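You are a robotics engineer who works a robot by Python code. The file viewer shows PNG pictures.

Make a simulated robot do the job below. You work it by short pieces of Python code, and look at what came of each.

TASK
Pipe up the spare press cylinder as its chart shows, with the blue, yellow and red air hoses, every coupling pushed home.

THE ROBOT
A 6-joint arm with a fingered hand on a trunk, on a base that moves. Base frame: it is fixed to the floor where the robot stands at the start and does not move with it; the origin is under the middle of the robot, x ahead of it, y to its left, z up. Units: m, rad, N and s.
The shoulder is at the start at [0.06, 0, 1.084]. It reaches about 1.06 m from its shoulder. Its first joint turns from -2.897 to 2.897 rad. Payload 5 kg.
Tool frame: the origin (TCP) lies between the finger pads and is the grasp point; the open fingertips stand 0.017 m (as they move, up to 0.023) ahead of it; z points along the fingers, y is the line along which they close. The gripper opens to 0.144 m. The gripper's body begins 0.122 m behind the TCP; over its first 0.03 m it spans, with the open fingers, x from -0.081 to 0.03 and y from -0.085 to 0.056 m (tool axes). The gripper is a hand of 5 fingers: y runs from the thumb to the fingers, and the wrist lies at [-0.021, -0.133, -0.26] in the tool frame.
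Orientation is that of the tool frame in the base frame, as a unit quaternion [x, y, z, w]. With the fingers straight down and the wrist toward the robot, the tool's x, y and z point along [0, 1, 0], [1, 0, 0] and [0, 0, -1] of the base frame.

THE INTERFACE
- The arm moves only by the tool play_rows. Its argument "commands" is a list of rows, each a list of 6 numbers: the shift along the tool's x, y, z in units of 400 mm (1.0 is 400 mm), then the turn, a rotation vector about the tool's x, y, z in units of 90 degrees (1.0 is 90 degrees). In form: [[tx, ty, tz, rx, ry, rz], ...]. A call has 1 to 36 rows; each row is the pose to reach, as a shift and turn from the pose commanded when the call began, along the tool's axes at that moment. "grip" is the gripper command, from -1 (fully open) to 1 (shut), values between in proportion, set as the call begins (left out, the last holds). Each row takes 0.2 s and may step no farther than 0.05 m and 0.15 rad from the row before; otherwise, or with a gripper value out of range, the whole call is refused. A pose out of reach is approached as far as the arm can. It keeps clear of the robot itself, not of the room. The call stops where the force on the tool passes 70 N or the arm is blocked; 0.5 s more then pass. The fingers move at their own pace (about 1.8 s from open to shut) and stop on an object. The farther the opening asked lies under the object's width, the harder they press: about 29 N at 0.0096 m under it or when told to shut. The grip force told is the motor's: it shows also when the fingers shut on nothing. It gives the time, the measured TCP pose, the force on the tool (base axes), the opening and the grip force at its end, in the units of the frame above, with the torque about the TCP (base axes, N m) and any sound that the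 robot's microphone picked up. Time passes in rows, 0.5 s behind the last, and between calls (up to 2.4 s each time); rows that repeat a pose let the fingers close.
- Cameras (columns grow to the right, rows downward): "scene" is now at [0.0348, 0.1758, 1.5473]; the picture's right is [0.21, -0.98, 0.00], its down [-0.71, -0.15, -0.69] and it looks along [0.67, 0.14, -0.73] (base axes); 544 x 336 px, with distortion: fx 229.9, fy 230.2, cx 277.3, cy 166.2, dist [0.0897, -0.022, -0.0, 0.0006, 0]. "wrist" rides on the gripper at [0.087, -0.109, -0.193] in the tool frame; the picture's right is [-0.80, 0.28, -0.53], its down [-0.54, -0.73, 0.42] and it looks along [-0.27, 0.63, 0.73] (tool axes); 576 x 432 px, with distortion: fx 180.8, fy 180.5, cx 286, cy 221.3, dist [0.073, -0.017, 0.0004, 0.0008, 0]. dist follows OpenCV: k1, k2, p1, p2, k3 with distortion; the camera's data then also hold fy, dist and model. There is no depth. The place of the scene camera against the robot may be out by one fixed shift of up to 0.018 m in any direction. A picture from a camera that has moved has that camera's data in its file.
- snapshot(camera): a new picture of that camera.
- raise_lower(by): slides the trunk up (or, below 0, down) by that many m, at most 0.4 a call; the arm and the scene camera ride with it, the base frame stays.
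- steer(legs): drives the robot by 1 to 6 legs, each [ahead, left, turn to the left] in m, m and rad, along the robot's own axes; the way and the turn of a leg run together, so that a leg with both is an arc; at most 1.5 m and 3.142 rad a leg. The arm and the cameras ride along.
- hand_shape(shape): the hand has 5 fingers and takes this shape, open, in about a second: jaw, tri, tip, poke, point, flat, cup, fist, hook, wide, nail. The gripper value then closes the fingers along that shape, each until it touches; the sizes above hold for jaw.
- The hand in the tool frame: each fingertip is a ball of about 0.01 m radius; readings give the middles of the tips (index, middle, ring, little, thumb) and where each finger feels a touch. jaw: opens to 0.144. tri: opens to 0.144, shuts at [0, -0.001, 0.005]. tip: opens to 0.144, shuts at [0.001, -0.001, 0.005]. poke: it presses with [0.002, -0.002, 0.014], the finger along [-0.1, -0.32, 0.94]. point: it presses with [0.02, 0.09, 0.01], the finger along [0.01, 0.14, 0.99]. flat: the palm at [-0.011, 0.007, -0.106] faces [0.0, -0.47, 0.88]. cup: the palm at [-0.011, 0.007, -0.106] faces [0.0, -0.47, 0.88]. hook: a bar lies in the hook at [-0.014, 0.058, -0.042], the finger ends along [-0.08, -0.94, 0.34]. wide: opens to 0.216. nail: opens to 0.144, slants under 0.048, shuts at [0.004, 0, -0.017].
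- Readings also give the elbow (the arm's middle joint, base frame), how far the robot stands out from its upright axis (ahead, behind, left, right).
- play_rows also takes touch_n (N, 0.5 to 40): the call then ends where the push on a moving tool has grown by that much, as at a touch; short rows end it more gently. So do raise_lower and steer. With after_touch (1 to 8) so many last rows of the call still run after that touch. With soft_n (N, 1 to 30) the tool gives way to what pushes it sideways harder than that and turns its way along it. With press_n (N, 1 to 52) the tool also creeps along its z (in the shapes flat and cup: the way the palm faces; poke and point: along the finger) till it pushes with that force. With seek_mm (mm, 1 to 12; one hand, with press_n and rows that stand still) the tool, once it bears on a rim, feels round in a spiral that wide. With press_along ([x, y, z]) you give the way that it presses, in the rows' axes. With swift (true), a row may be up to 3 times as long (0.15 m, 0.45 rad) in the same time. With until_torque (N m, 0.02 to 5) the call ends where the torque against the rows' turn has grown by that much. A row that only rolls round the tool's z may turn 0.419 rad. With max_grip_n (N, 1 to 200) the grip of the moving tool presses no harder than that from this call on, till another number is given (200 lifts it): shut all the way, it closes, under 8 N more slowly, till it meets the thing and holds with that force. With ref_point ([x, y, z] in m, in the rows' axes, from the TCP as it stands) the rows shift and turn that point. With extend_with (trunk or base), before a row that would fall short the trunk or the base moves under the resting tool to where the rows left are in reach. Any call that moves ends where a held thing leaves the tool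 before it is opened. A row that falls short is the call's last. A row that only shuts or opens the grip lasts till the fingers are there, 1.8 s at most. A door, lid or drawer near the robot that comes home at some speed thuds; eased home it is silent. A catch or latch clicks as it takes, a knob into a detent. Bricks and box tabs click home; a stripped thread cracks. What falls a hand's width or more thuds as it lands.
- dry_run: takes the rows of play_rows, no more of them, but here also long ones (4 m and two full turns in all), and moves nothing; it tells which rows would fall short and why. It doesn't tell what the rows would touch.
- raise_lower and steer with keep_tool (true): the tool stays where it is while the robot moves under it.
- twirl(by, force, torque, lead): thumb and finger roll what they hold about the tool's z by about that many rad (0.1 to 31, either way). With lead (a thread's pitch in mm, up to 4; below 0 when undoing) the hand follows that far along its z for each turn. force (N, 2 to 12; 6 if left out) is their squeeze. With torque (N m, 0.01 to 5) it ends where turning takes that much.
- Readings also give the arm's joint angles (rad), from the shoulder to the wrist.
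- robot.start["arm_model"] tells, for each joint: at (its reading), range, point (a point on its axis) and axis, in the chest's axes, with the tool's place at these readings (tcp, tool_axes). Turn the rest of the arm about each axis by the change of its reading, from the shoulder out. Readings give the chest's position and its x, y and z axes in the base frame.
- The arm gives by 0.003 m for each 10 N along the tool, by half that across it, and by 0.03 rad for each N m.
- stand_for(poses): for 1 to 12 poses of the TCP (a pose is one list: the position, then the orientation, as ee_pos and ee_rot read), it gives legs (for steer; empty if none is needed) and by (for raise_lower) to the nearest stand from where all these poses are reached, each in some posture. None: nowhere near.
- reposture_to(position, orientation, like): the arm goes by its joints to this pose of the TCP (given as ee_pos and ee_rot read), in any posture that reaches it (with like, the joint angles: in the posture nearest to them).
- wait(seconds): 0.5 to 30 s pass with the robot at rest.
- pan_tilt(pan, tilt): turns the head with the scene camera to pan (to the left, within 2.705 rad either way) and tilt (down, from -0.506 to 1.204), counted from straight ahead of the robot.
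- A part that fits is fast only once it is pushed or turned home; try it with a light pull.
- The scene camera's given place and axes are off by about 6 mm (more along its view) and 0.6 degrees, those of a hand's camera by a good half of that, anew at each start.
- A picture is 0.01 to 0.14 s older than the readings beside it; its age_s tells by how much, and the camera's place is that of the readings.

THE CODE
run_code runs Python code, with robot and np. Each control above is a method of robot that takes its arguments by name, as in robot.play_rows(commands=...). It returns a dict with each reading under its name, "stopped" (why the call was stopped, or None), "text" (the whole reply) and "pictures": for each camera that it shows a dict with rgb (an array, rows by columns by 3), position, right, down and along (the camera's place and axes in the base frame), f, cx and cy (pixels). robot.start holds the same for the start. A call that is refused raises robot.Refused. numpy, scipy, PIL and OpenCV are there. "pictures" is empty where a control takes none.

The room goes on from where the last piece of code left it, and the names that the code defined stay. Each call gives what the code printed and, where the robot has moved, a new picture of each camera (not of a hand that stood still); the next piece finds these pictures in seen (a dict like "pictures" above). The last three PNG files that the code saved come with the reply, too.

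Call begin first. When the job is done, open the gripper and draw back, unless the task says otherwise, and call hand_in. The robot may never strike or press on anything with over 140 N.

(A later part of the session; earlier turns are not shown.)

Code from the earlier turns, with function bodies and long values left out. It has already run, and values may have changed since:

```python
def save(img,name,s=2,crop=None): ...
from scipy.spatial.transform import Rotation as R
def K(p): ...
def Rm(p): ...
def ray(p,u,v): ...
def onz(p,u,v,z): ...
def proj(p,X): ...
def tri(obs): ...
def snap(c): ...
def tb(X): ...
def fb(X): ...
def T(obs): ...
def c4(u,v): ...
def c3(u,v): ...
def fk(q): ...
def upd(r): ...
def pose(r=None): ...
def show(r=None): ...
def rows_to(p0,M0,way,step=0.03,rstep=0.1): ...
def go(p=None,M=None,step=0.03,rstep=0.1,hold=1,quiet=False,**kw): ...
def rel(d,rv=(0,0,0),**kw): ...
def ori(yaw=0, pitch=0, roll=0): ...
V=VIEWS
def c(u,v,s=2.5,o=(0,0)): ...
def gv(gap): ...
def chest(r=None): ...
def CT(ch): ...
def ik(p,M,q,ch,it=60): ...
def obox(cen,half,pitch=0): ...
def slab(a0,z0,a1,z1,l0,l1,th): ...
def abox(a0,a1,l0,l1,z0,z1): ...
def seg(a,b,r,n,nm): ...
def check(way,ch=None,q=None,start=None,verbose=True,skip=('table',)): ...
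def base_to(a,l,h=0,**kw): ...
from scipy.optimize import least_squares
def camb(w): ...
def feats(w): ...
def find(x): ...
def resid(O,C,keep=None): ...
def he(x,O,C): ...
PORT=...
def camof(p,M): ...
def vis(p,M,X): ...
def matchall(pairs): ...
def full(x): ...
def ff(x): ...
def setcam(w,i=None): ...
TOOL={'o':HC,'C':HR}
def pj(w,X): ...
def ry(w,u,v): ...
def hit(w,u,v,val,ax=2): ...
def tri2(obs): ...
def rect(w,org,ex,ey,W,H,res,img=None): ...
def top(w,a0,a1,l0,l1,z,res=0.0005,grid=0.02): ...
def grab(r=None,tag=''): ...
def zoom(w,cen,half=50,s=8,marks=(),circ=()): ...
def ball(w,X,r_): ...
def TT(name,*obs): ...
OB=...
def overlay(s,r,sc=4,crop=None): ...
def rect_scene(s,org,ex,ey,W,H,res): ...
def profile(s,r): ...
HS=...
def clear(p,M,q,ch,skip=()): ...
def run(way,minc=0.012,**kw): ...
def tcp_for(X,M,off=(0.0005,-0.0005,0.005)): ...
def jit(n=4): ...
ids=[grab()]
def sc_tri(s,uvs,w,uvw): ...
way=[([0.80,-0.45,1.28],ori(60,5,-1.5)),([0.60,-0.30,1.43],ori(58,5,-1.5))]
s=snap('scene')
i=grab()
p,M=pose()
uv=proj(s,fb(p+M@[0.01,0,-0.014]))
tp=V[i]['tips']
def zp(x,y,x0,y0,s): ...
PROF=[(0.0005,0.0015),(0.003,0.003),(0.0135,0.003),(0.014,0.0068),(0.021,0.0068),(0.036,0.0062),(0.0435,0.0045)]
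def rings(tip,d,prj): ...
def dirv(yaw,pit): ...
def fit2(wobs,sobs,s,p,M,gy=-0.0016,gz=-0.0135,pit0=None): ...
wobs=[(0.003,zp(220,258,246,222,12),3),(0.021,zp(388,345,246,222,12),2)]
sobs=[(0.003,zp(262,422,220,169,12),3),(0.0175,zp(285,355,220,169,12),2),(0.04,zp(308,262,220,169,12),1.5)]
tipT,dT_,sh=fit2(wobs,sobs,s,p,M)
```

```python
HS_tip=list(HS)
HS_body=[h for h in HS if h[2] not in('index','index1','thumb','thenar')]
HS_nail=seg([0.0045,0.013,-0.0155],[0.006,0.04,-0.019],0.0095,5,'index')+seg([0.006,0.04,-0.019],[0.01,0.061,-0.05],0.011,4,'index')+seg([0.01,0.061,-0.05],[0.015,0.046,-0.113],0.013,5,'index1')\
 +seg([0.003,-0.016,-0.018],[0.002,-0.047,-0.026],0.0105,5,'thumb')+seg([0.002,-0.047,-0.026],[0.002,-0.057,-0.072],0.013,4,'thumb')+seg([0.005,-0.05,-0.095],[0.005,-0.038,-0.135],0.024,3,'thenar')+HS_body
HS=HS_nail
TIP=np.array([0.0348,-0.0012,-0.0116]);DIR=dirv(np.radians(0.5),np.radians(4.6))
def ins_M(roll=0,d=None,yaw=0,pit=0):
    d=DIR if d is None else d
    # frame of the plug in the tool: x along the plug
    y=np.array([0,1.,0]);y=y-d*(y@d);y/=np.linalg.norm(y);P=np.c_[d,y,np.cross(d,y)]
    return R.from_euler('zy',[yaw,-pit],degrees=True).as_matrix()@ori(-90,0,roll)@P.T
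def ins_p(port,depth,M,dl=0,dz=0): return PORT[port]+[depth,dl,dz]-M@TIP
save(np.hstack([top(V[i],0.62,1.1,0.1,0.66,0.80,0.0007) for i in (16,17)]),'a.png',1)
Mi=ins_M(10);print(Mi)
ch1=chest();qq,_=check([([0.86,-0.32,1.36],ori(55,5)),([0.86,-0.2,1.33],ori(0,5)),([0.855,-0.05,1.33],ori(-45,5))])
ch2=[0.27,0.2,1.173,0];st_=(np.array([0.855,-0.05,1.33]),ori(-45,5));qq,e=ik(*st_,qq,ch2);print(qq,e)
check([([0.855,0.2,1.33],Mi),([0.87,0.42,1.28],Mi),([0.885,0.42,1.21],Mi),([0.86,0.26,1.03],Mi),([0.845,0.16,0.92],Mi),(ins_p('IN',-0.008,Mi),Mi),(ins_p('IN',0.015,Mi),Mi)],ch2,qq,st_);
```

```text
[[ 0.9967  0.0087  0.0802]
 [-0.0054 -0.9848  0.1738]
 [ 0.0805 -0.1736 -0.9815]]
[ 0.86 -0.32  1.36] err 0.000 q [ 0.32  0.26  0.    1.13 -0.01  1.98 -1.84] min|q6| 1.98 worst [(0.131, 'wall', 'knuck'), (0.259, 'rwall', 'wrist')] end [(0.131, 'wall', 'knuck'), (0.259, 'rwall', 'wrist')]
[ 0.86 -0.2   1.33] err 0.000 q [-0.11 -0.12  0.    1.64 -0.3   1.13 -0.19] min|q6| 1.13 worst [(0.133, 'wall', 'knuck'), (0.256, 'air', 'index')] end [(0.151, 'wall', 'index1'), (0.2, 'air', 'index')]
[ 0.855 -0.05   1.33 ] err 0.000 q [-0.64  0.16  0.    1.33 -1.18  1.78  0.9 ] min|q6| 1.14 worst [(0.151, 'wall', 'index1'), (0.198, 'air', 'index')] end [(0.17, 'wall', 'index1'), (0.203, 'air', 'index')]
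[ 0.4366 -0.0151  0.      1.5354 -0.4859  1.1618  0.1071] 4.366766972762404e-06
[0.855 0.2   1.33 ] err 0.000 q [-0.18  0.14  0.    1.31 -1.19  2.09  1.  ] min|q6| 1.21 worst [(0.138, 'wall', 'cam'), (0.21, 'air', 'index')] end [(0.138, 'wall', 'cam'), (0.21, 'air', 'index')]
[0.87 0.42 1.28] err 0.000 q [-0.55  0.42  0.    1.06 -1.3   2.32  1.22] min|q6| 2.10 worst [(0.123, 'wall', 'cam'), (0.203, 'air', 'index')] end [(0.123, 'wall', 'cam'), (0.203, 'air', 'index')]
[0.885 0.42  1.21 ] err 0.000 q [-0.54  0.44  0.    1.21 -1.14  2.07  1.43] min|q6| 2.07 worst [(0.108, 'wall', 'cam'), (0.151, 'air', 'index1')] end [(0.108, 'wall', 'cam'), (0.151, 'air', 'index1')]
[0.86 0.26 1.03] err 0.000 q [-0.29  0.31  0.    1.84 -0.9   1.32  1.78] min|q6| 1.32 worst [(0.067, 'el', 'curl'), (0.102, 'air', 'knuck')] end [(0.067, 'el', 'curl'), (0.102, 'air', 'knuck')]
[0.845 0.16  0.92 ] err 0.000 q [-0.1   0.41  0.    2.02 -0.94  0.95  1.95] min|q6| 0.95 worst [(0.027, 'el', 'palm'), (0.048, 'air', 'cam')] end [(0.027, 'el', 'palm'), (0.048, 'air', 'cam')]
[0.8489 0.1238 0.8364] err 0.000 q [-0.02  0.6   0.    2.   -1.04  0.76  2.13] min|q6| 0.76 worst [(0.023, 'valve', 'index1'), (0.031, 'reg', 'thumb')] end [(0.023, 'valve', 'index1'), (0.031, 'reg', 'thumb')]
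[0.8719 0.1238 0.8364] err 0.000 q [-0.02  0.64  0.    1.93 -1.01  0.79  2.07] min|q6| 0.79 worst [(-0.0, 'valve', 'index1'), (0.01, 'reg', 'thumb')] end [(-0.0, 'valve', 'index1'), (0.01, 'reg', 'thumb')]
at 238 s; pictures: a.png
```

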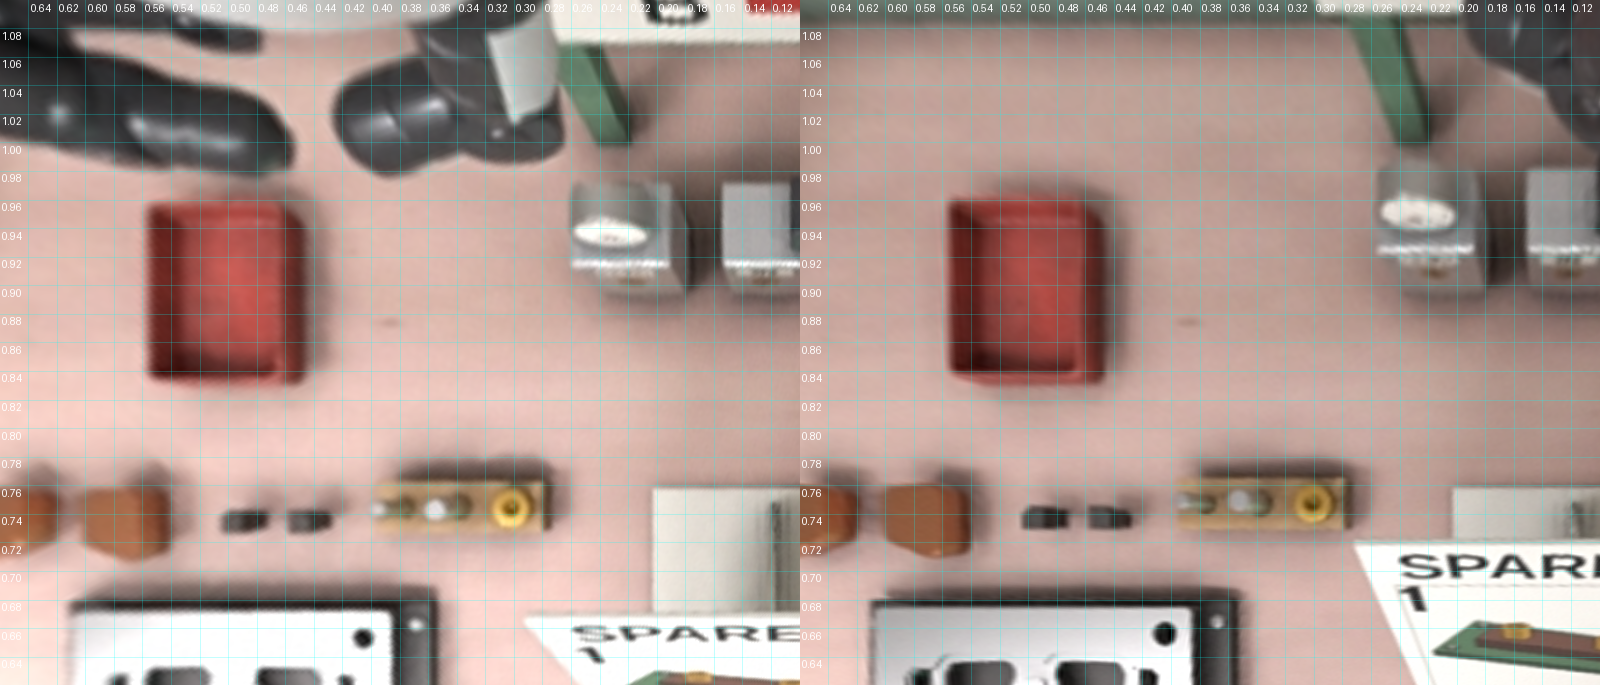

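```python
OB['tray']=abox(0.828,0.957,0.443,0.54,0.79,0.83);OB['bolts']=abox(0.725,0.765,0.272,0.39,0.79,0.86)
run([([0.72,-0.32,1.42],ori(55,5)),([0.85,-0.32,1.37],ori(50,5)),([0.85,-0.2,1.35],ori(0,5)),([0.855,-0.05,1.34],ori(-45,5))],step=0.012,rstep=0.06)
base_to(0.27,0.2,keep_tool=True)
Mi=ins_M(0)
run([([0.855,0.2,1.34],Mi),([0.885,0.39,1.27],Mi)],step=0.012,rstep=0.06,hold=5)
robot.pan_tilt(pan=0.0,tilt=0.75);i=grab();s=snap('scene')
save(V[i],'a.png',3,(130,130,430,400));save(s,'b.png',4,(150,30,430,280))
```

```text
t 252.3 p [ 0.857  -0.0505  1.3407] x [0.705 0.704 0.089] y [ 0.706 -0.708  0.003] F [0.2 0.5 0.1] Tq [-0.01  0.02  0.  ] gap 0.0046 11.7 q [-0.64  0.17  0.    1.29 -1.2   1.81  0.87]  
   > touch: [[0.0041, 0.0049, -0.0142], -, -, -, [0.0044, -0.0076, -0.0149]]
base [0.2672 0.1921 1.174  0.0071]
t 262.5 p [ 0.857  -0.0502  1.3407] x [0.701 0.708 0.089] y [ 0.71  -0.704 -0.002] F [0.6 0.9 0.3] Tq [-0.05 -0.01  0.01] gap 0.0045 11.8 q [ 0.43 -0.01  0.    1.5  -0.5   1.19  0.1 ]  
   > touch: [[0.0043, 0.0046, -0.0126], -, -, -, [0.003, -0.007, -0.0151]]
t 272.9 p [0.8855 0.3915 1.2698] x [0.997 0.008 0.081] y [ 0.008 -1.    -0.002] F [ 0.4 -0.6 -0.4] Tq [ 0.   -0.03  0.  ] gap 0.0045 12.2 q [-0.56  0.49  0.    1.02 -1.52  2.42  1.12]  
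   > touch: [[0.0037, 0.0054, -0.0136], -, -, -, [0.0031, -0.0075, -0.0134]]
at 274 s; pictures: scene, wrist, a.png, b.png
```

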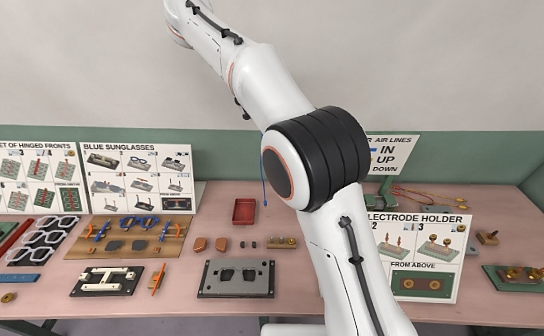

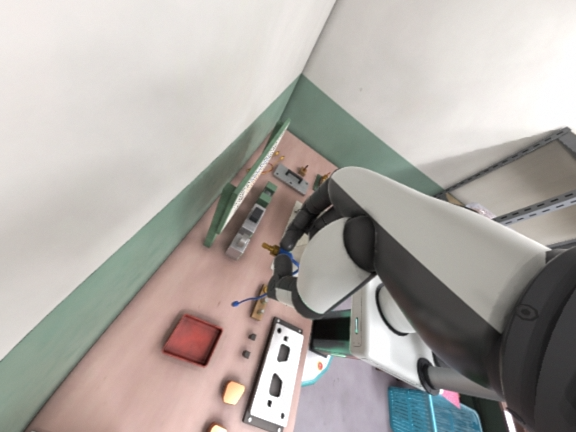

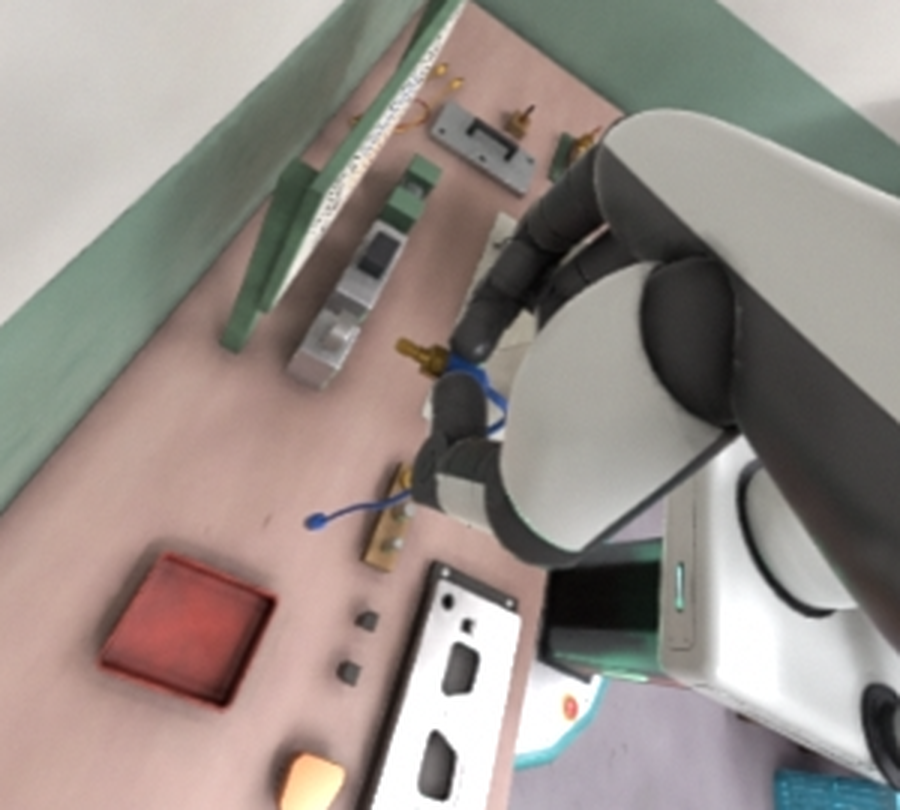

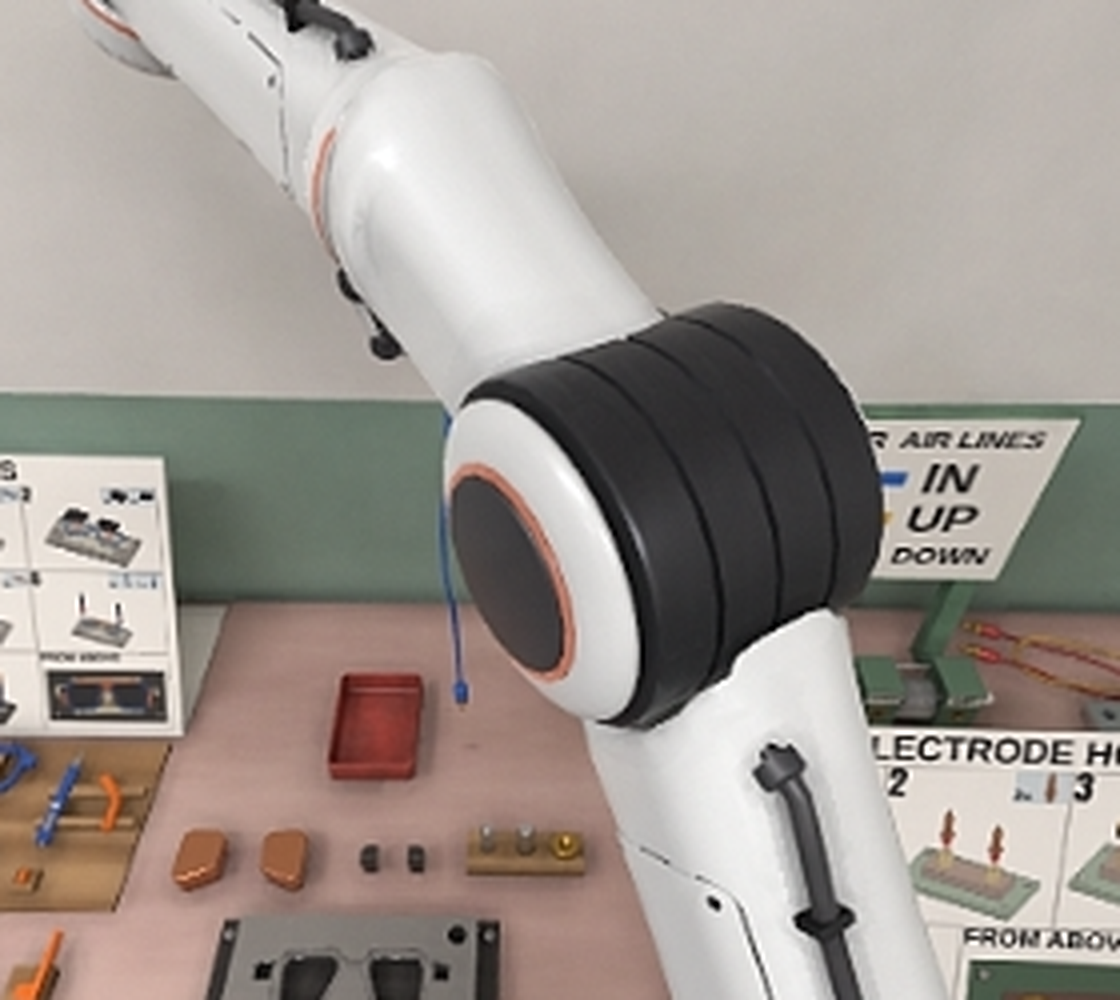

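```python
print(sc_tri(s,zp(461,690,150,30,4),V[i],zp(316,521,130,130,3)),hit(V[i],*zp(316,521,130,130,3),0.90))
ids=[]
for tgt in ([0.895,0.395,1.215],[0.89,0.365,1.18],[0.88,0.33,1.135],[0.862,0.25,1.03]):
    run([(tgt,Mi)],step=0.008,hold=2);ids.append(grab())
save(np.hstack([top(V[i],0.74,0.96,0.24,0.48,0.8065,0.0006) for i in ids]),'a.png',1)
```

```text
[0.8547 0.3985 0.9482] [0.8461 0.3877 0.9   ]
t 276.2 p [0.8925 0.3953 1.2146] x [0.997 0.008 0.08 ] y [ 0.008 -1.     0.   ] F [-1.2 -0.9  0. ] Tq [ 0.03 -0.01  0.03] gap 0.0045 11.8 q [-0.56  0.51  0.    1.13 -1.38  2.23  1.32]  
   > touch: [[0.0042, 0.0048, -0.0133], -, -, -, [0.0025, -0.0068, -0.0142]]
t 278.1 p [0.8928 0.3651 1.1808] x [0.997 0.008 0.081] y [ 0.008 -1.    -0.002] F [ 0.9 -0.2  0.1] Tq [0.01 0.05 0.02] gap 0.0045 11.8 q [-0.52  0.46  0.    1.29 -1.28  2.05  1.45]  
   > touch: [[0.0041, 0.0043, -0.0128], -, -, -, [0.0031, -0.0071, -0.0138]]
t 280.4 p [0.878  0.3306 1.1323] x [0.997 0.008 0.081] y [ 0.008 -1.    -0.002] F [0.2 0.8 0.3] Tq [ 0.02  0.01 -0.02] gap 0.0045 12.2 q [-0.48  0.39  0.    1.5  -1.18  1.84  1.61]  
   > touch: [[0.0032, 0.0051, -0.0135], -, -, -, [0.003, -0.0077, -0.014]]
t 284.4 p [0.8636 0.2482 1.0315] x [0.997 0.008 0.076] y [ 0.008 -1.     0.005] F [-0.4 -0.1  0.4] Tq [0.   0.   0.02] gap 0.0045 12.1 q [-0.36  0.37  0.    1.8  -1.1   1.48  1.84]  
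   > touch: [[0.0044, 0.0048, -0.0133], -, -, -, [0.0024, -0.0069, -0.0153]]
at 285 s; pictures: scene, wrist, a.png
```

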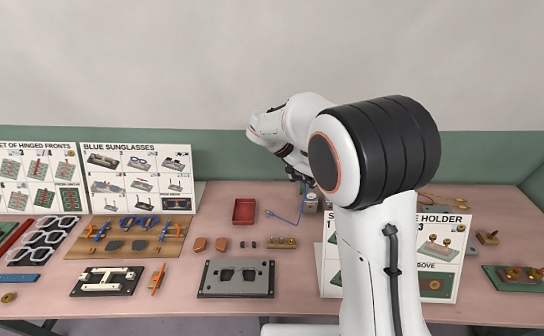

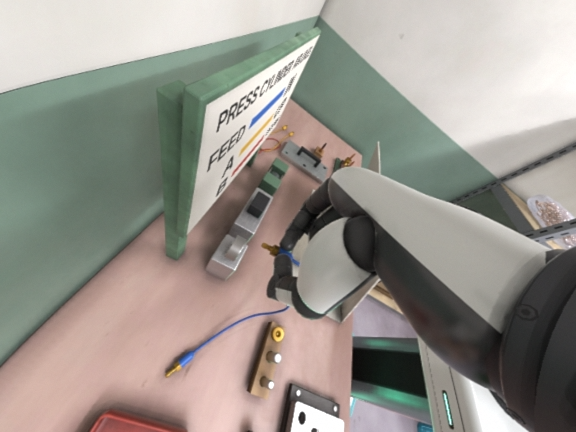

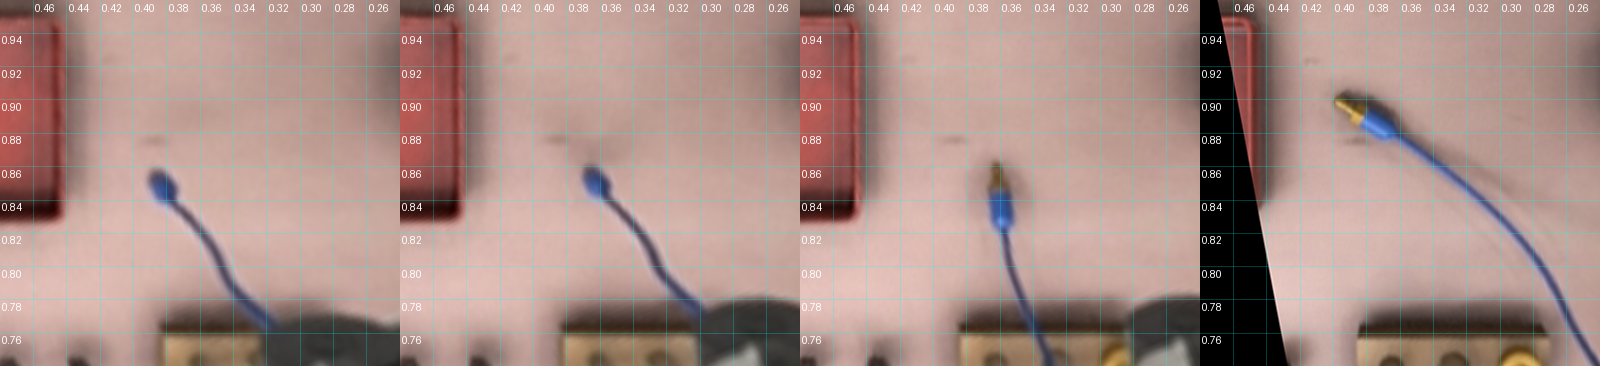

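```python
run([([0.85,0.16,0.93],Mi)],step=0.008,hold=2);i0=grab()
run([(ins_p('IN',-0.008,Mi),Mi)],step=0.008,hold=2);i=grab()
def insview(i,port,half=36,s=12):
    w=V[i];P=PORT[port];t=np.linspace(0,2*np.pi,30)[:,None]
    circ=[pj(w,P+0.009*(np.cos(t)*[0,1,0]+np.sin(t)*[0,0,1])),pj(w,P+np.linspace(-0.05,0.03,10)[:,None]*[1,0,0])]
    return zoom(w,(268,250),half,s,[pj(TOOL,TIP)],circ)
save(insview(i,'IN'),'a.png',1);p,M=pose();print('tip rel port',p+M@TIP-PORT['IN'])
```

```text
t 291.1 p [0.8502 0.1618 0.931 ] x [0.997 0.01  0.082] y [ 0.01  -1.    -0.005] F [0.4 0.3 0. ] Tq [ 0.02 -0.02  0.01] gap 0.0045 11.4 q [-0.2   0.45  0.    1.98 -1.13  1.13  2.06]  
   > touch: [[0.0025, 0.0052, -0.0133], -, -, -, [0.0023, -0.007, -0.0132]]
t 294.4 p [0.8486 0.1191 0.8357] x [0.997 0.008 0.083] y [ 0.008 -1.     0.004] F [-0.6 -0.3  0. ] Tq [ 0.03 -0.03 -0.01] gap 0.0045 11.6 q [-0.12  0.65  0.    1.98 -1.25  0.94  2.28]  
   > touch: [[0.0034, 0.0058, -0.0133], -, -, -, [0.0029, -0.0066, -0.0143]]
tip rel port [-0.0084 -0.0022 -0.0007]
at 294 s; pictures: scene, wrist, a.png
```

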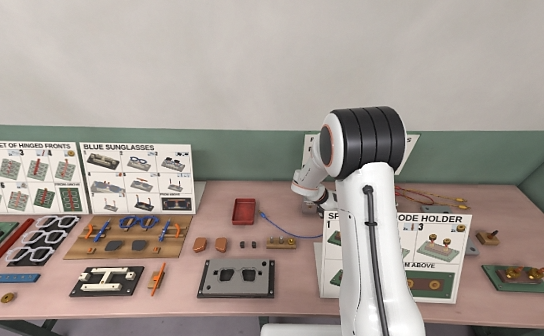

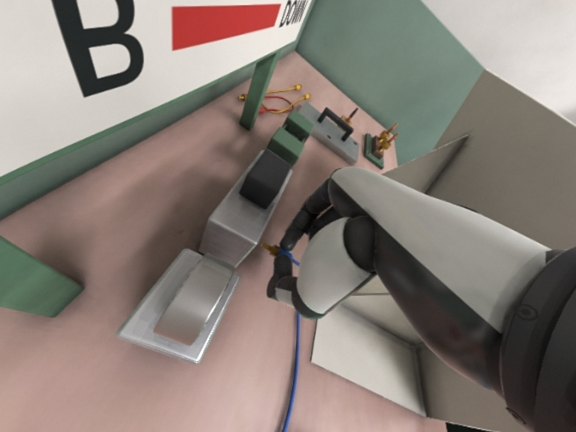

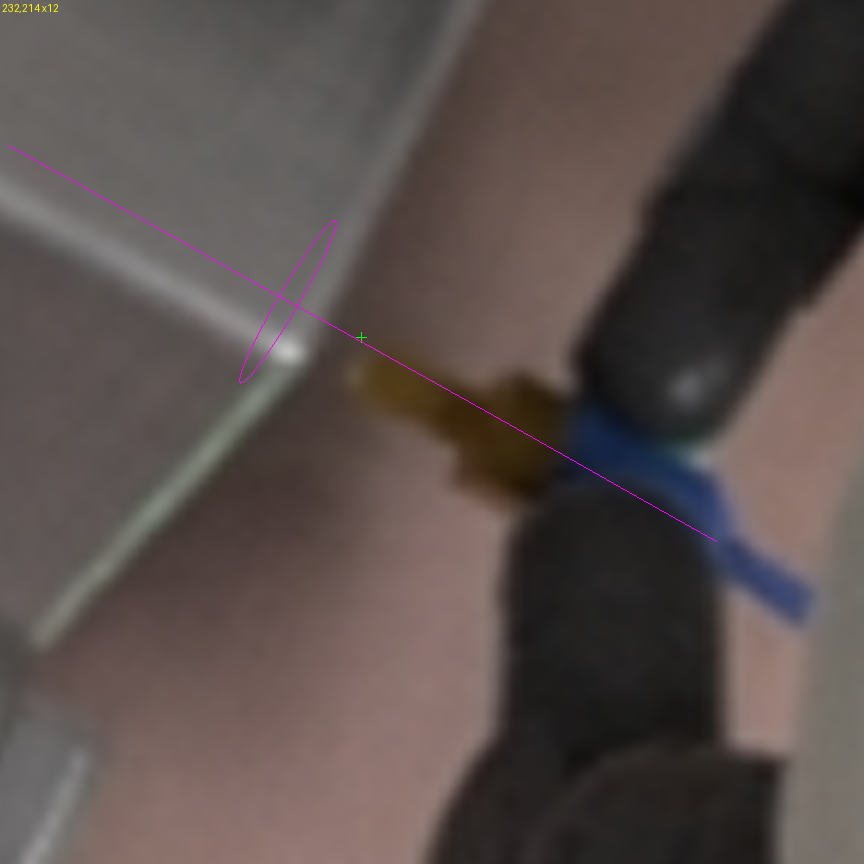

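```python
n=len(V);ims=[zoom(V[k],(278,253),22,9,[pj(TOOL,TIP)]) for k in range(n-8,n)]
for k in range(n-8,n): print(k,V[k]['p'],V[k]['tips'][[0,4]].ravel())
save(np.vstack([np.hstack(ims[:4]),np.hstack(ims[4:])]),'a.png',1)
save(V[-1],'b.png',2.5)
```

```text
56 [ 0.5998 -0.2983  1.4273] [ 0.0049  0.0124 -0.014   0.0038 -0.0156 -0.018 ]
57 [0.8855 0.3915 1.2698] [ 0.0047  0.0125 -0.0164  0.0026 -0.0154 -0.0183]
58 [0.8925 0.3953 1.2146] [ 0.0047  0.0125 -0.0164  0.0026 -0.0154 -0.0183]
59 [0.8928 0.3651 1.1808] [ 0.0047  0.0125 -0.0164  0.0026 -0.0154 -0.0183]
60 [0.878  0.3306 1.1323] [ 0.0047  0.0125 -0.0164  0.0026 -0.0154 -0.0183]
61 [0.8636 0.2482 1.0315] [ 0.0047  0.0125 -0.0164  0.0026 -0.0154 -0.0183]
62 [0.8502 0.1618 0.931 ] [ 0.0047  0.0125 -0.0164  0.0026 -0.0154 -0.0183]
63 [0.8486 0.1191 0.8357] [ 0.0047  0.0125 -0.0164  0.0026 -0.0154 -0.0183]
at 294 s; pictures: a.png, b.png
```

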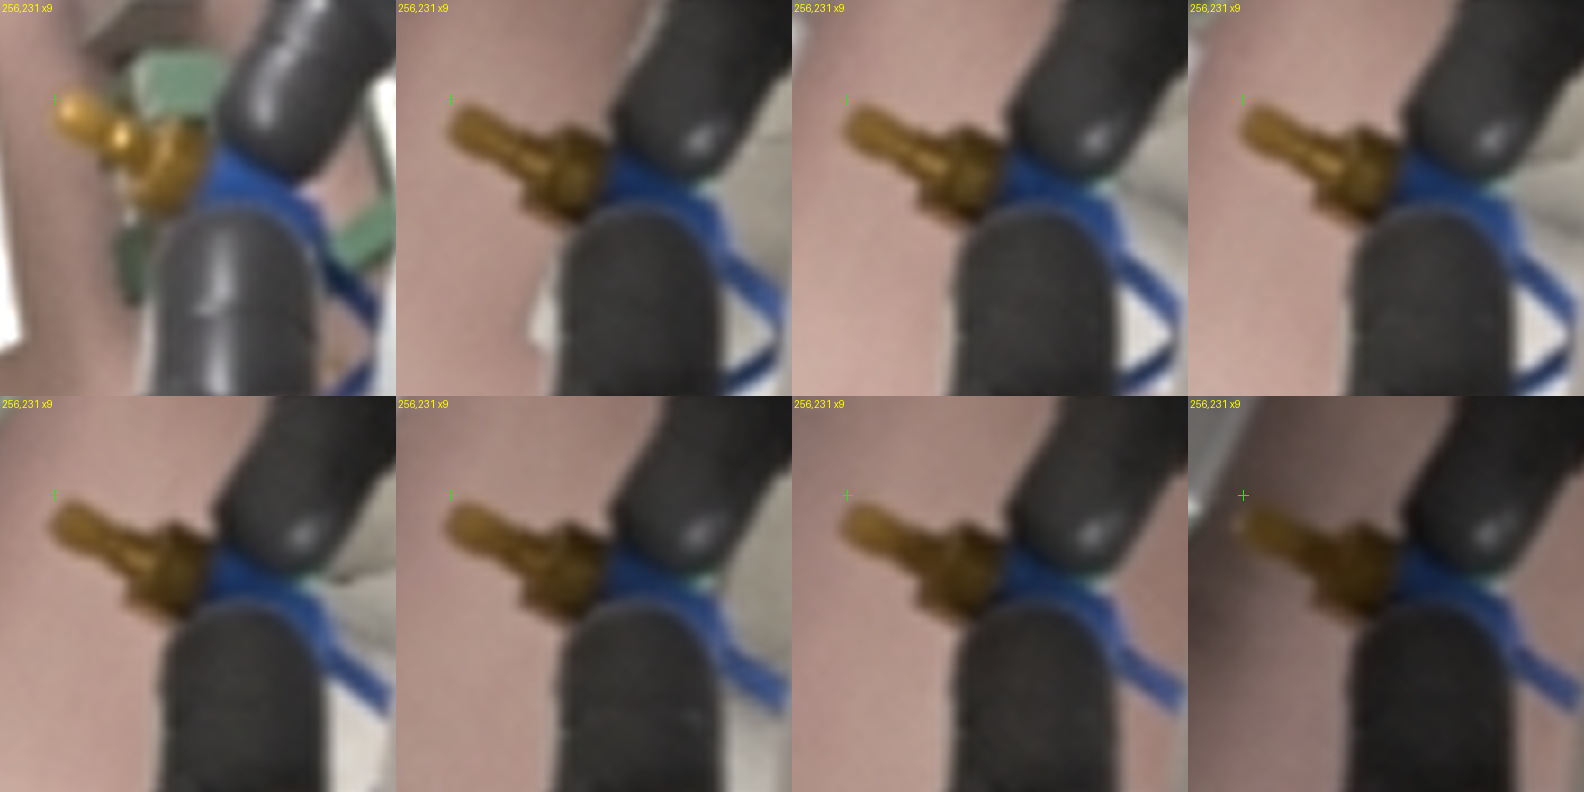

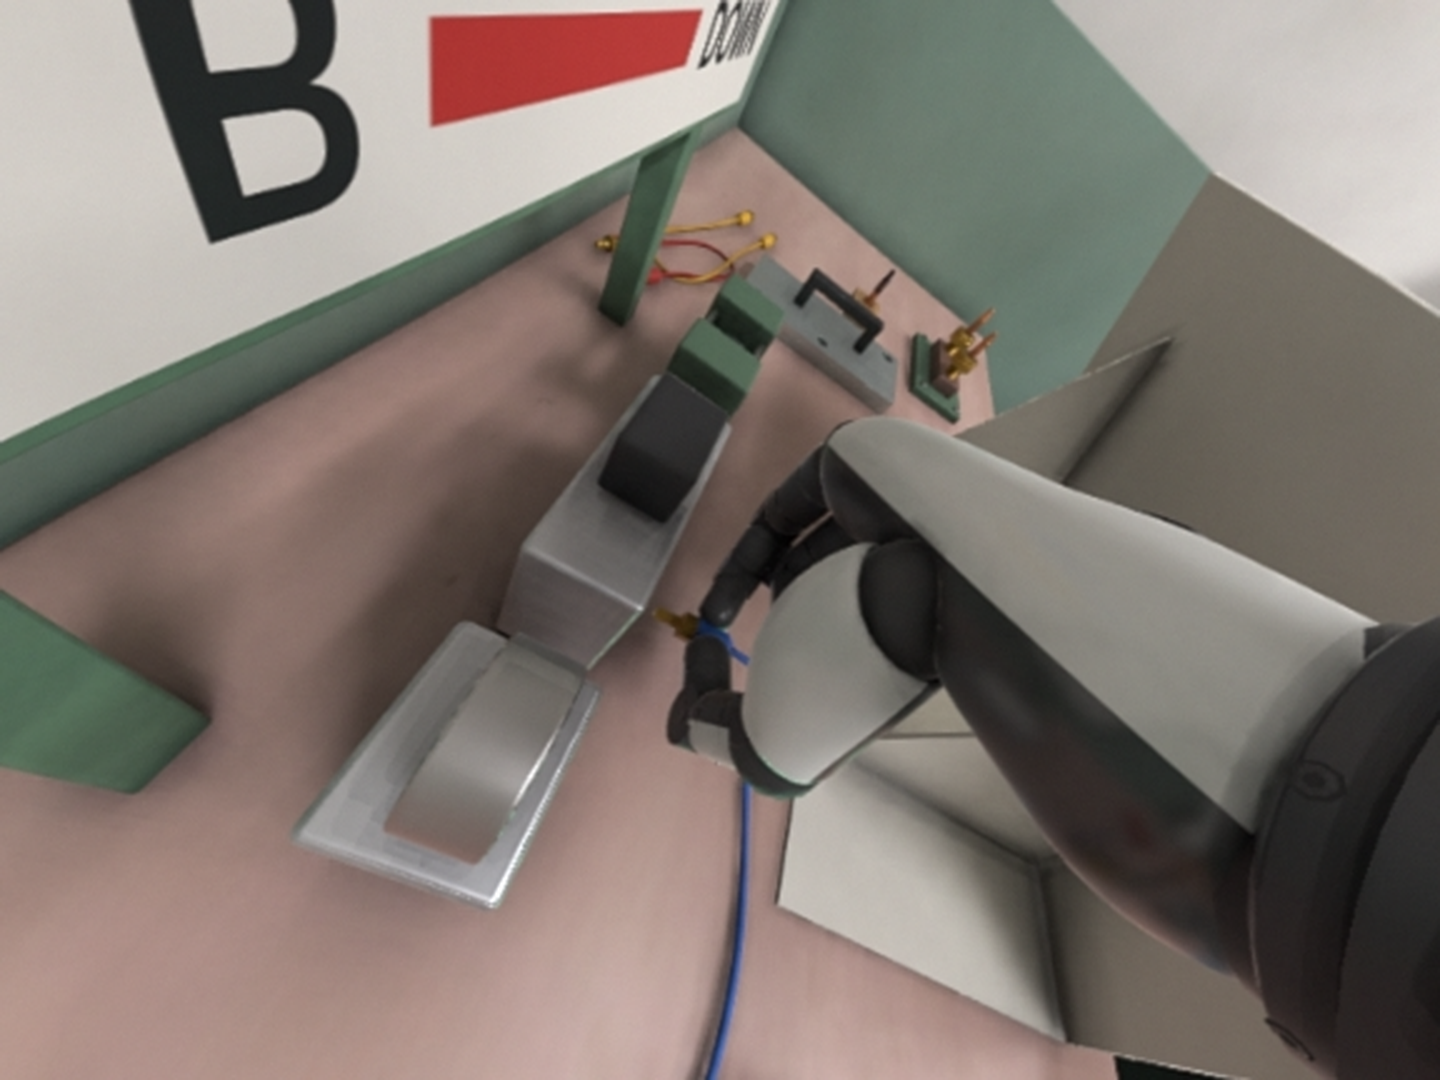

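```python
def boxedges(a0,a1,l0,l1,z0,z1):
    P=[[a0,l0],[a0,l1],[a1,l1],[a1,l0]];E=[]
    for k in range(4):
        E.append(np.linspace([*P[k],z1],[*P[(k+1)%4],z1],12));E.append(np.linspace([*P[k],z0],[*P[k],z1],6))
    return E
BX={'valve':(0.8907,0.9407,0.018,0.148,0.80,0.8805),'reg':(0.8905,0.9405,0.1775,0.2375,0.8,0.8805),'d':(0.891,0.941,-0.0565,-0.0165,0.8,0.8805),'u':(0.891,0.941,-0.1365,-0.0965,0.8,0.8805)}
def boxview(i,cen=(225,262),half=110,s=5):
    w=V[i];return zoom(w,cen,half,s,(),[pj(w,e) for b_ in BX.values() for e in boxedges(*b_)])
save(boxview(63),'a.png',1)
save(np.hstack([boxview(25,(170,150),100,4),boxview(27,(220,100),100,4)]),'b.png',1)
p,M=pose()
wobs=[(0.003,zp(385,383,232,214,12),3),(0.021,zp(562,455,232,214,12),2)]
tipT,dT_,_=fit2(wobs,[],None,p,M,pit0=4.6)
```

```text
tip [ 0.0332 -0.0044 -0.0114] yaw,pitch [-5.8  5. ] shift [0. 0.] res [ 1.1  0.3 -1.9 -0.2  0.2 -0.4  0.   0.   0.3]
at 294 s; pictures: a.png, b.png
```

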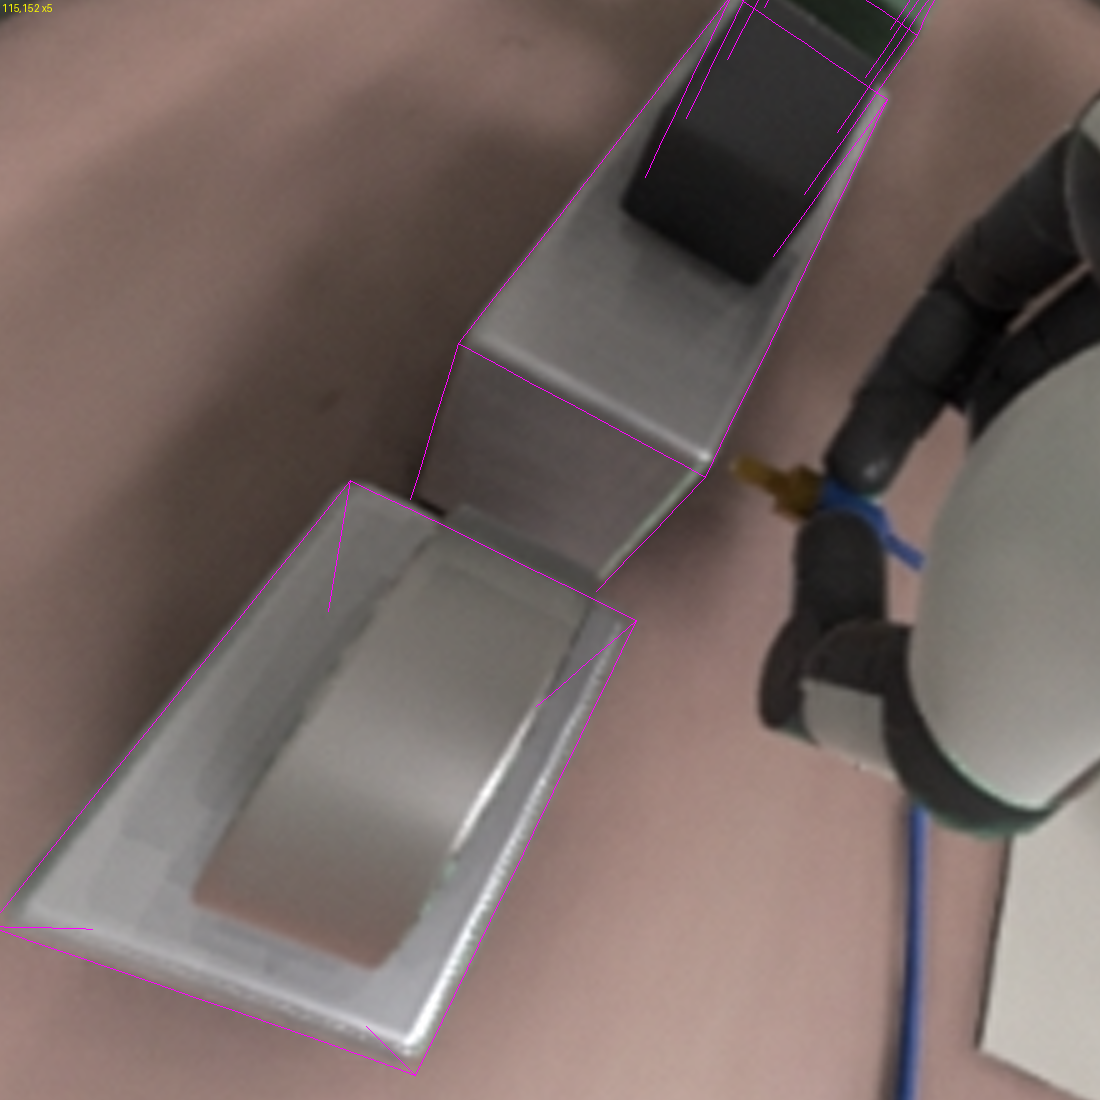

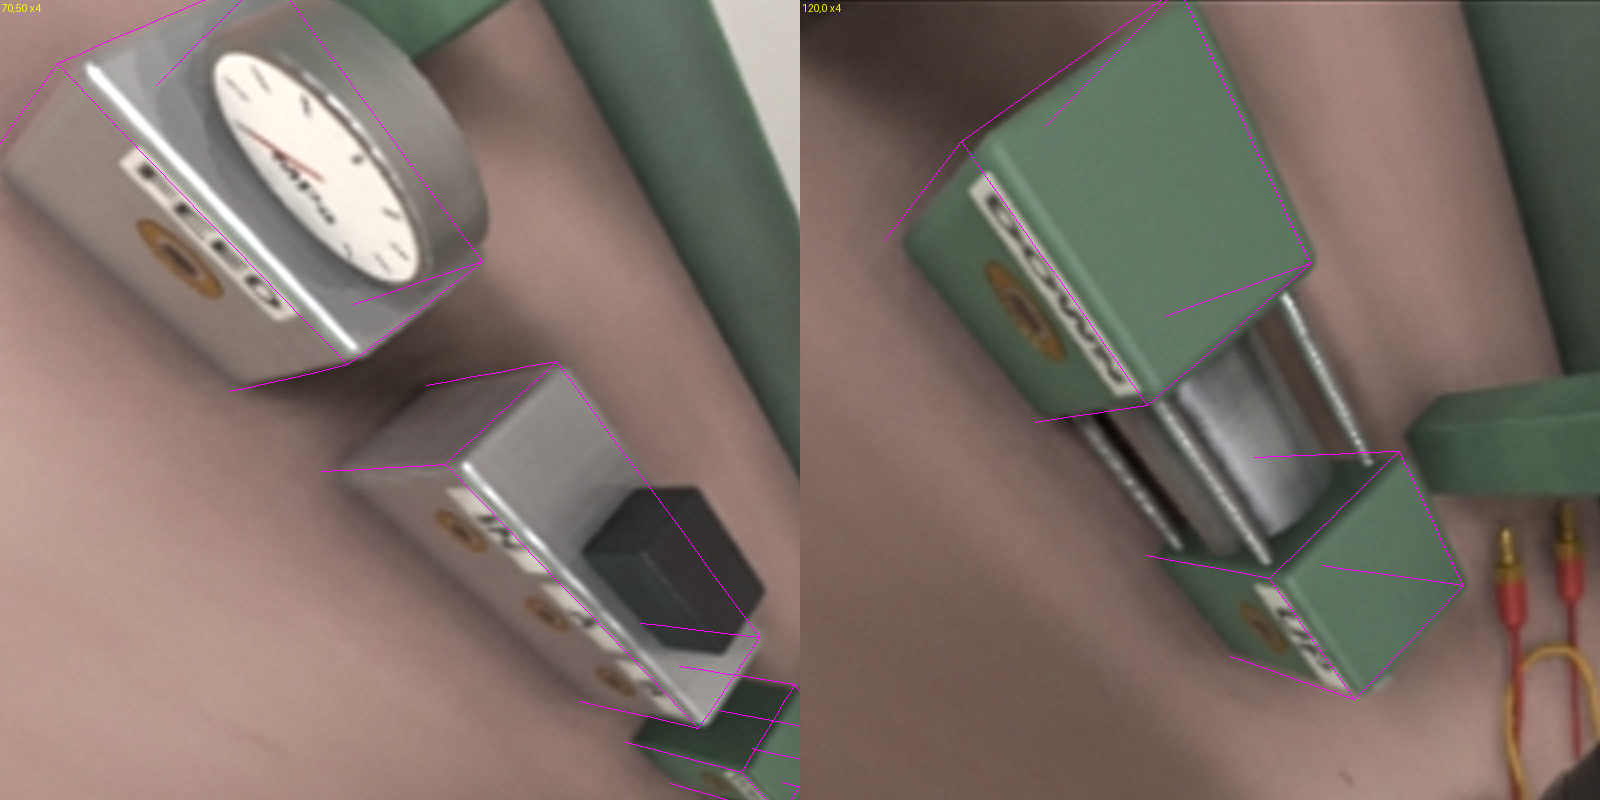

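```python
TIP=np.array([0.0337,-0.0042,-0.0114]);DIR=dirv(np.radians(-3.5),np.radians(5))
Mi=ins_M(0)
check([(ins_p('IN',-0.006,Mi),Mi),(ins_p('IN',0.015,Mi),Mi)])
go(ins_p('IN',-0.006,Mi),Mi,step=0.003,rstep=0.02,hold=2);i0=grab()
def tiprel(port):
    p,M=pose();return p+M@TIP-PORT[port]
print(tiprel('IN'))
r=go(ins_p('IN',0.016,Mi),Mi,step=0.0015,hold=0,touch_n=3);i1=grab();print(tiprel('IN'))
save(np.hstack([insview(i0,'IN',30),insview(i1,'IN',30)]),'a.png',1)
```

```text
[0.8519 0.1206 0.8365] err 0.000 q [-0.12  0.67  0.    1.94 -1.2   0.99  2.28] min|q6| 0.99 worst [(0.025, 'reg', 'thumb'), (0.025, 'valve', 'index1')] end [(0.025, 'reg', 'thumb'), (0.025, 'valve', 'index1')]
[0.8729 0.1206 0.8365] err 0.000 q [-0.12  0.71  0.    1.86 -1.18  1.01  2.23] min|q6| 1.01 worst [(0.004, 'valve', 'index1'), (0.005, 'reg', 'thumb')] end [(0.004, 'valve', 'index1'), (0.005, 'reg', 'thumb')]
t 295.7 p [0.8516 0.1209 0.8373] x [ 0.995 -0.054  0.084] y [-0.054 -0.999 -0.001] F [-0.2  0.5 -0.2] Tq [ 0.01 -0.03  0.03] gap 0.0045 11.9 q [-0.12  0.66  0.    1.94 -1.2   0.99  2.27]  
   > touch: [[0.0032, 0.0053, -0.0128], -, -, -, [0.0035, -0.0069, -0.0147]]
[-0.0063  0.0005  0.0007]
t 298.3 p [0.8624 0.1225 0.8358] x [ 0.994 -0.063  0.084] y [-0.063 -0.998 -0.003] F [-1.1 -0.2  2.2] Tq [ 0.   -0.04 -0.02] gap 0.0047 12.1 q [-0.12  0.68  0.    1.9  -1.19  1.    2.25] STOP stopped in row 10: the force on the tool changed by as much as was asked; the commanded pose now lies on the row's line, as far along as the tool got
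   > touch: [[0.0034, 0.0049, -0.0124], -, -, -, [0.0031, -0.0071, -0.0142]]
[ 0.0045  0.0018 -0.0008]
at 298 s; pictures: scene, wrist, a.png
```

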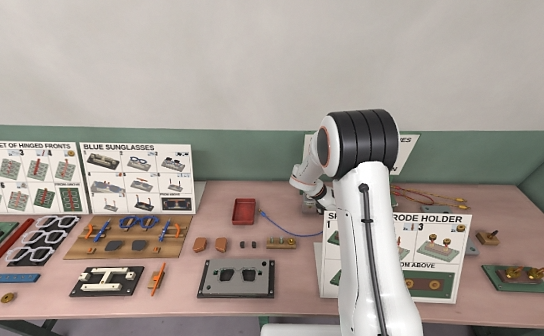

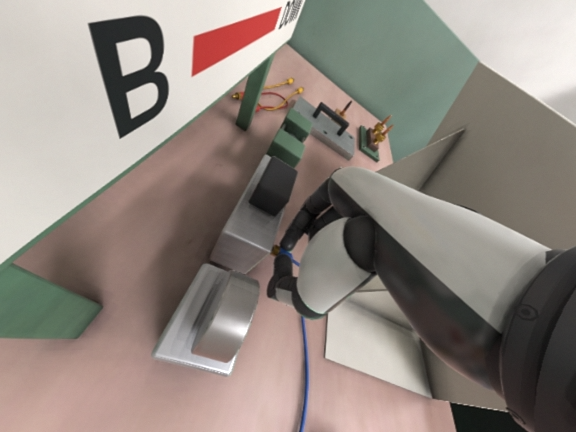

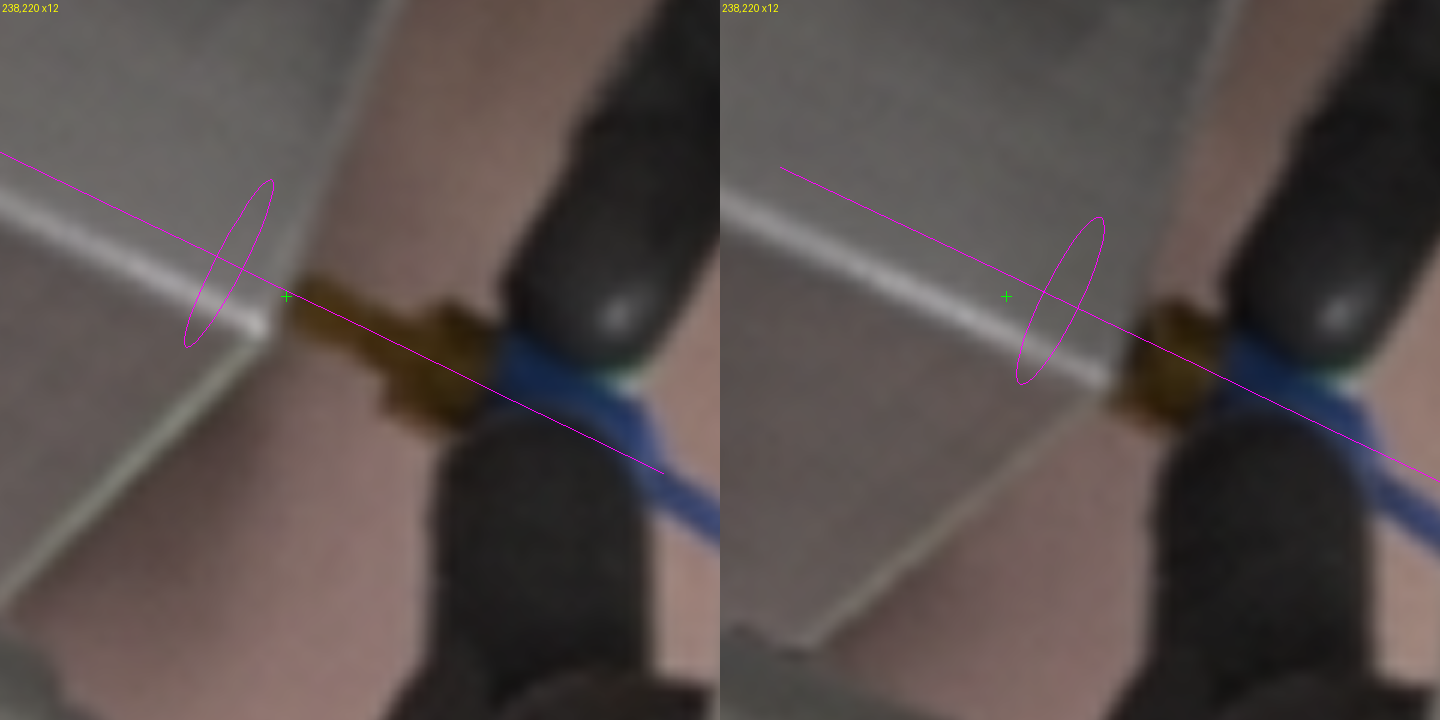

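```python
def nudge(d,port,hold=4,**kw):
    r=rel(d,step=0.001,hold=hold,quiet=True,**kw)
    mf=tb(r['mean force']) if 'mean force' in r else tb(r['wrist_force'])
    ex=[ln for ln in r['text'].split('\n') if any(w in ln.lower() for w in ['sound','click','thud','heard'])]
    print('d',np.array(d)*1000,'tip',(tiprel(port)*1000).round(1),'F',mf.round(1),'gap',r['finger_gap'],r['finger_force'],r.get('touch'),ex);return mf
nudge([0,-0.0005,0.001],'IN')
for k in range(3):
    f=nudge([0.0015,0,0],'IN')
    if np.linalg.norm(f)>5: break
i=grab();save(insview(i,'IN',30),'a.png',1)
```

```text
d [ 0.  -0.5  1. ] tip [4.9 0.4 0.8] F [-0.4  0.5  0.4] gap 0.005 12.0 [[0.0028, 0.0041, -0.0113], None, None, None, [0.0031, -0.0071, -0.0155]] []
d [1.5 0.  0. ] tip [5.2 0.2 1. ] F [-2.4  0.8  0.5] gap 0.005 12.2 [[0.0025, 0.0051, -0.012], None, None, None, [0.0037, -0.0073, -0.0152]] []
d [1.5 0.  0. ] tip [ 5.5 -0.5  0.5] F [-5.2  0.3  0.5] gap 0.0042 12.5 [[0.004, 0.0048, -0.0131], None, None, None, [0.0029, -0.0068, -0.0143]] []
at 302 s; pictures: scene, wrist, a.png
```

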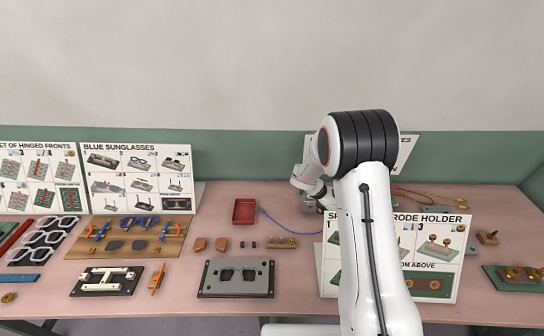

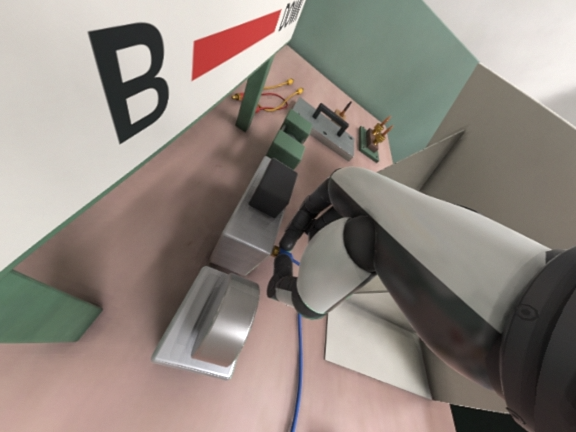

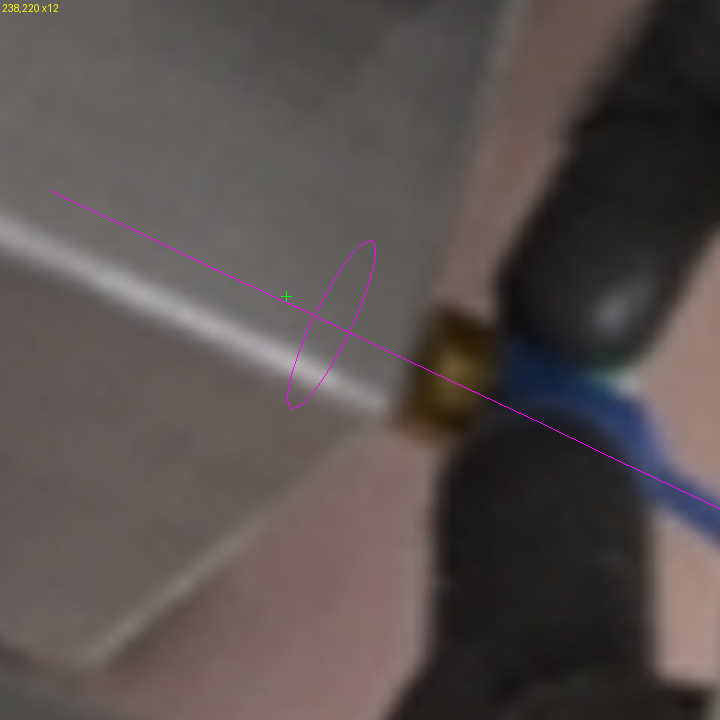

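```python
nudge([0,0,0],'IN',grip=1,max_grip_n=18)
for k in range(6):
    f=nudge([0.0012,0,0],'IN')
    if np.linalg.norm(f)>13: break
i=grab();save(insview(i,'IN',30),'a.png',1)
```

```text
d [0 0 0] tip [ 5.8 -0.3  0.6] F [-5.1  0.9  0.9] gap 0.0037 17.9 [[0.0029, 0.0046, -0.0104], None, None, None, [0.0016, -0.007, -0.0127]] []
d [1.2 0.  0. ] tip [ 8.1 -0.7  0.7] F [-6.6  0.5  0.8] gap 0.0036 18.3 [[0.0021, 0.0047, -0.0108], None, None, None, [0.0016, -0.0076, -0.0133]] []
d [1.2 0.  0. ] tip [ 8.8 -0.8  0.8] F [-4.8  0.6  1.1] gap 0.0037 18.1 [[0.0035, 0.0046, -0.0108], None, None, None, [0.002, -0.0072, -0.0135]] []
d [1.2 0.  0. ] tip [ 8.8 -0.8  0.9] F [-4.8  0.5  1.2] gap 0.0037 18.0 [[0.003, 0.0054, -0.0116], None, None, None, [0.0023, -0.0075, -0.0128]] []
d [1.2 0.  0. ] tip [ 9.  -1.1  1. ] F [-7.4  1.4  1. ] gap 0.0037 17.8 [[0.0037, 0.005, -0.0117], None, None, None, [0.0017, -0.0075, -0.0134]] []
d [1.2 0.  0. ] tip [ 9.7 -0.5  1. ] F [-10.7   0.9   2. ] gap 0.004 18.2 [[0.0042, 0.0046, -0.0114], None, None, None, [0.0036, -0.0072, -0.0138]] []
d [1.2 0.  0. ] tip [ 9.9 -0.5  1. ] F [-11.5   0.7   2. ] gap 0.004 17.8 [[0.0047, 0.0043, -0.0121], None, None, None, [0.0022, -0.007, -0.0131]] []
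at 312 s; pictures: scene, wrist, a.png
```

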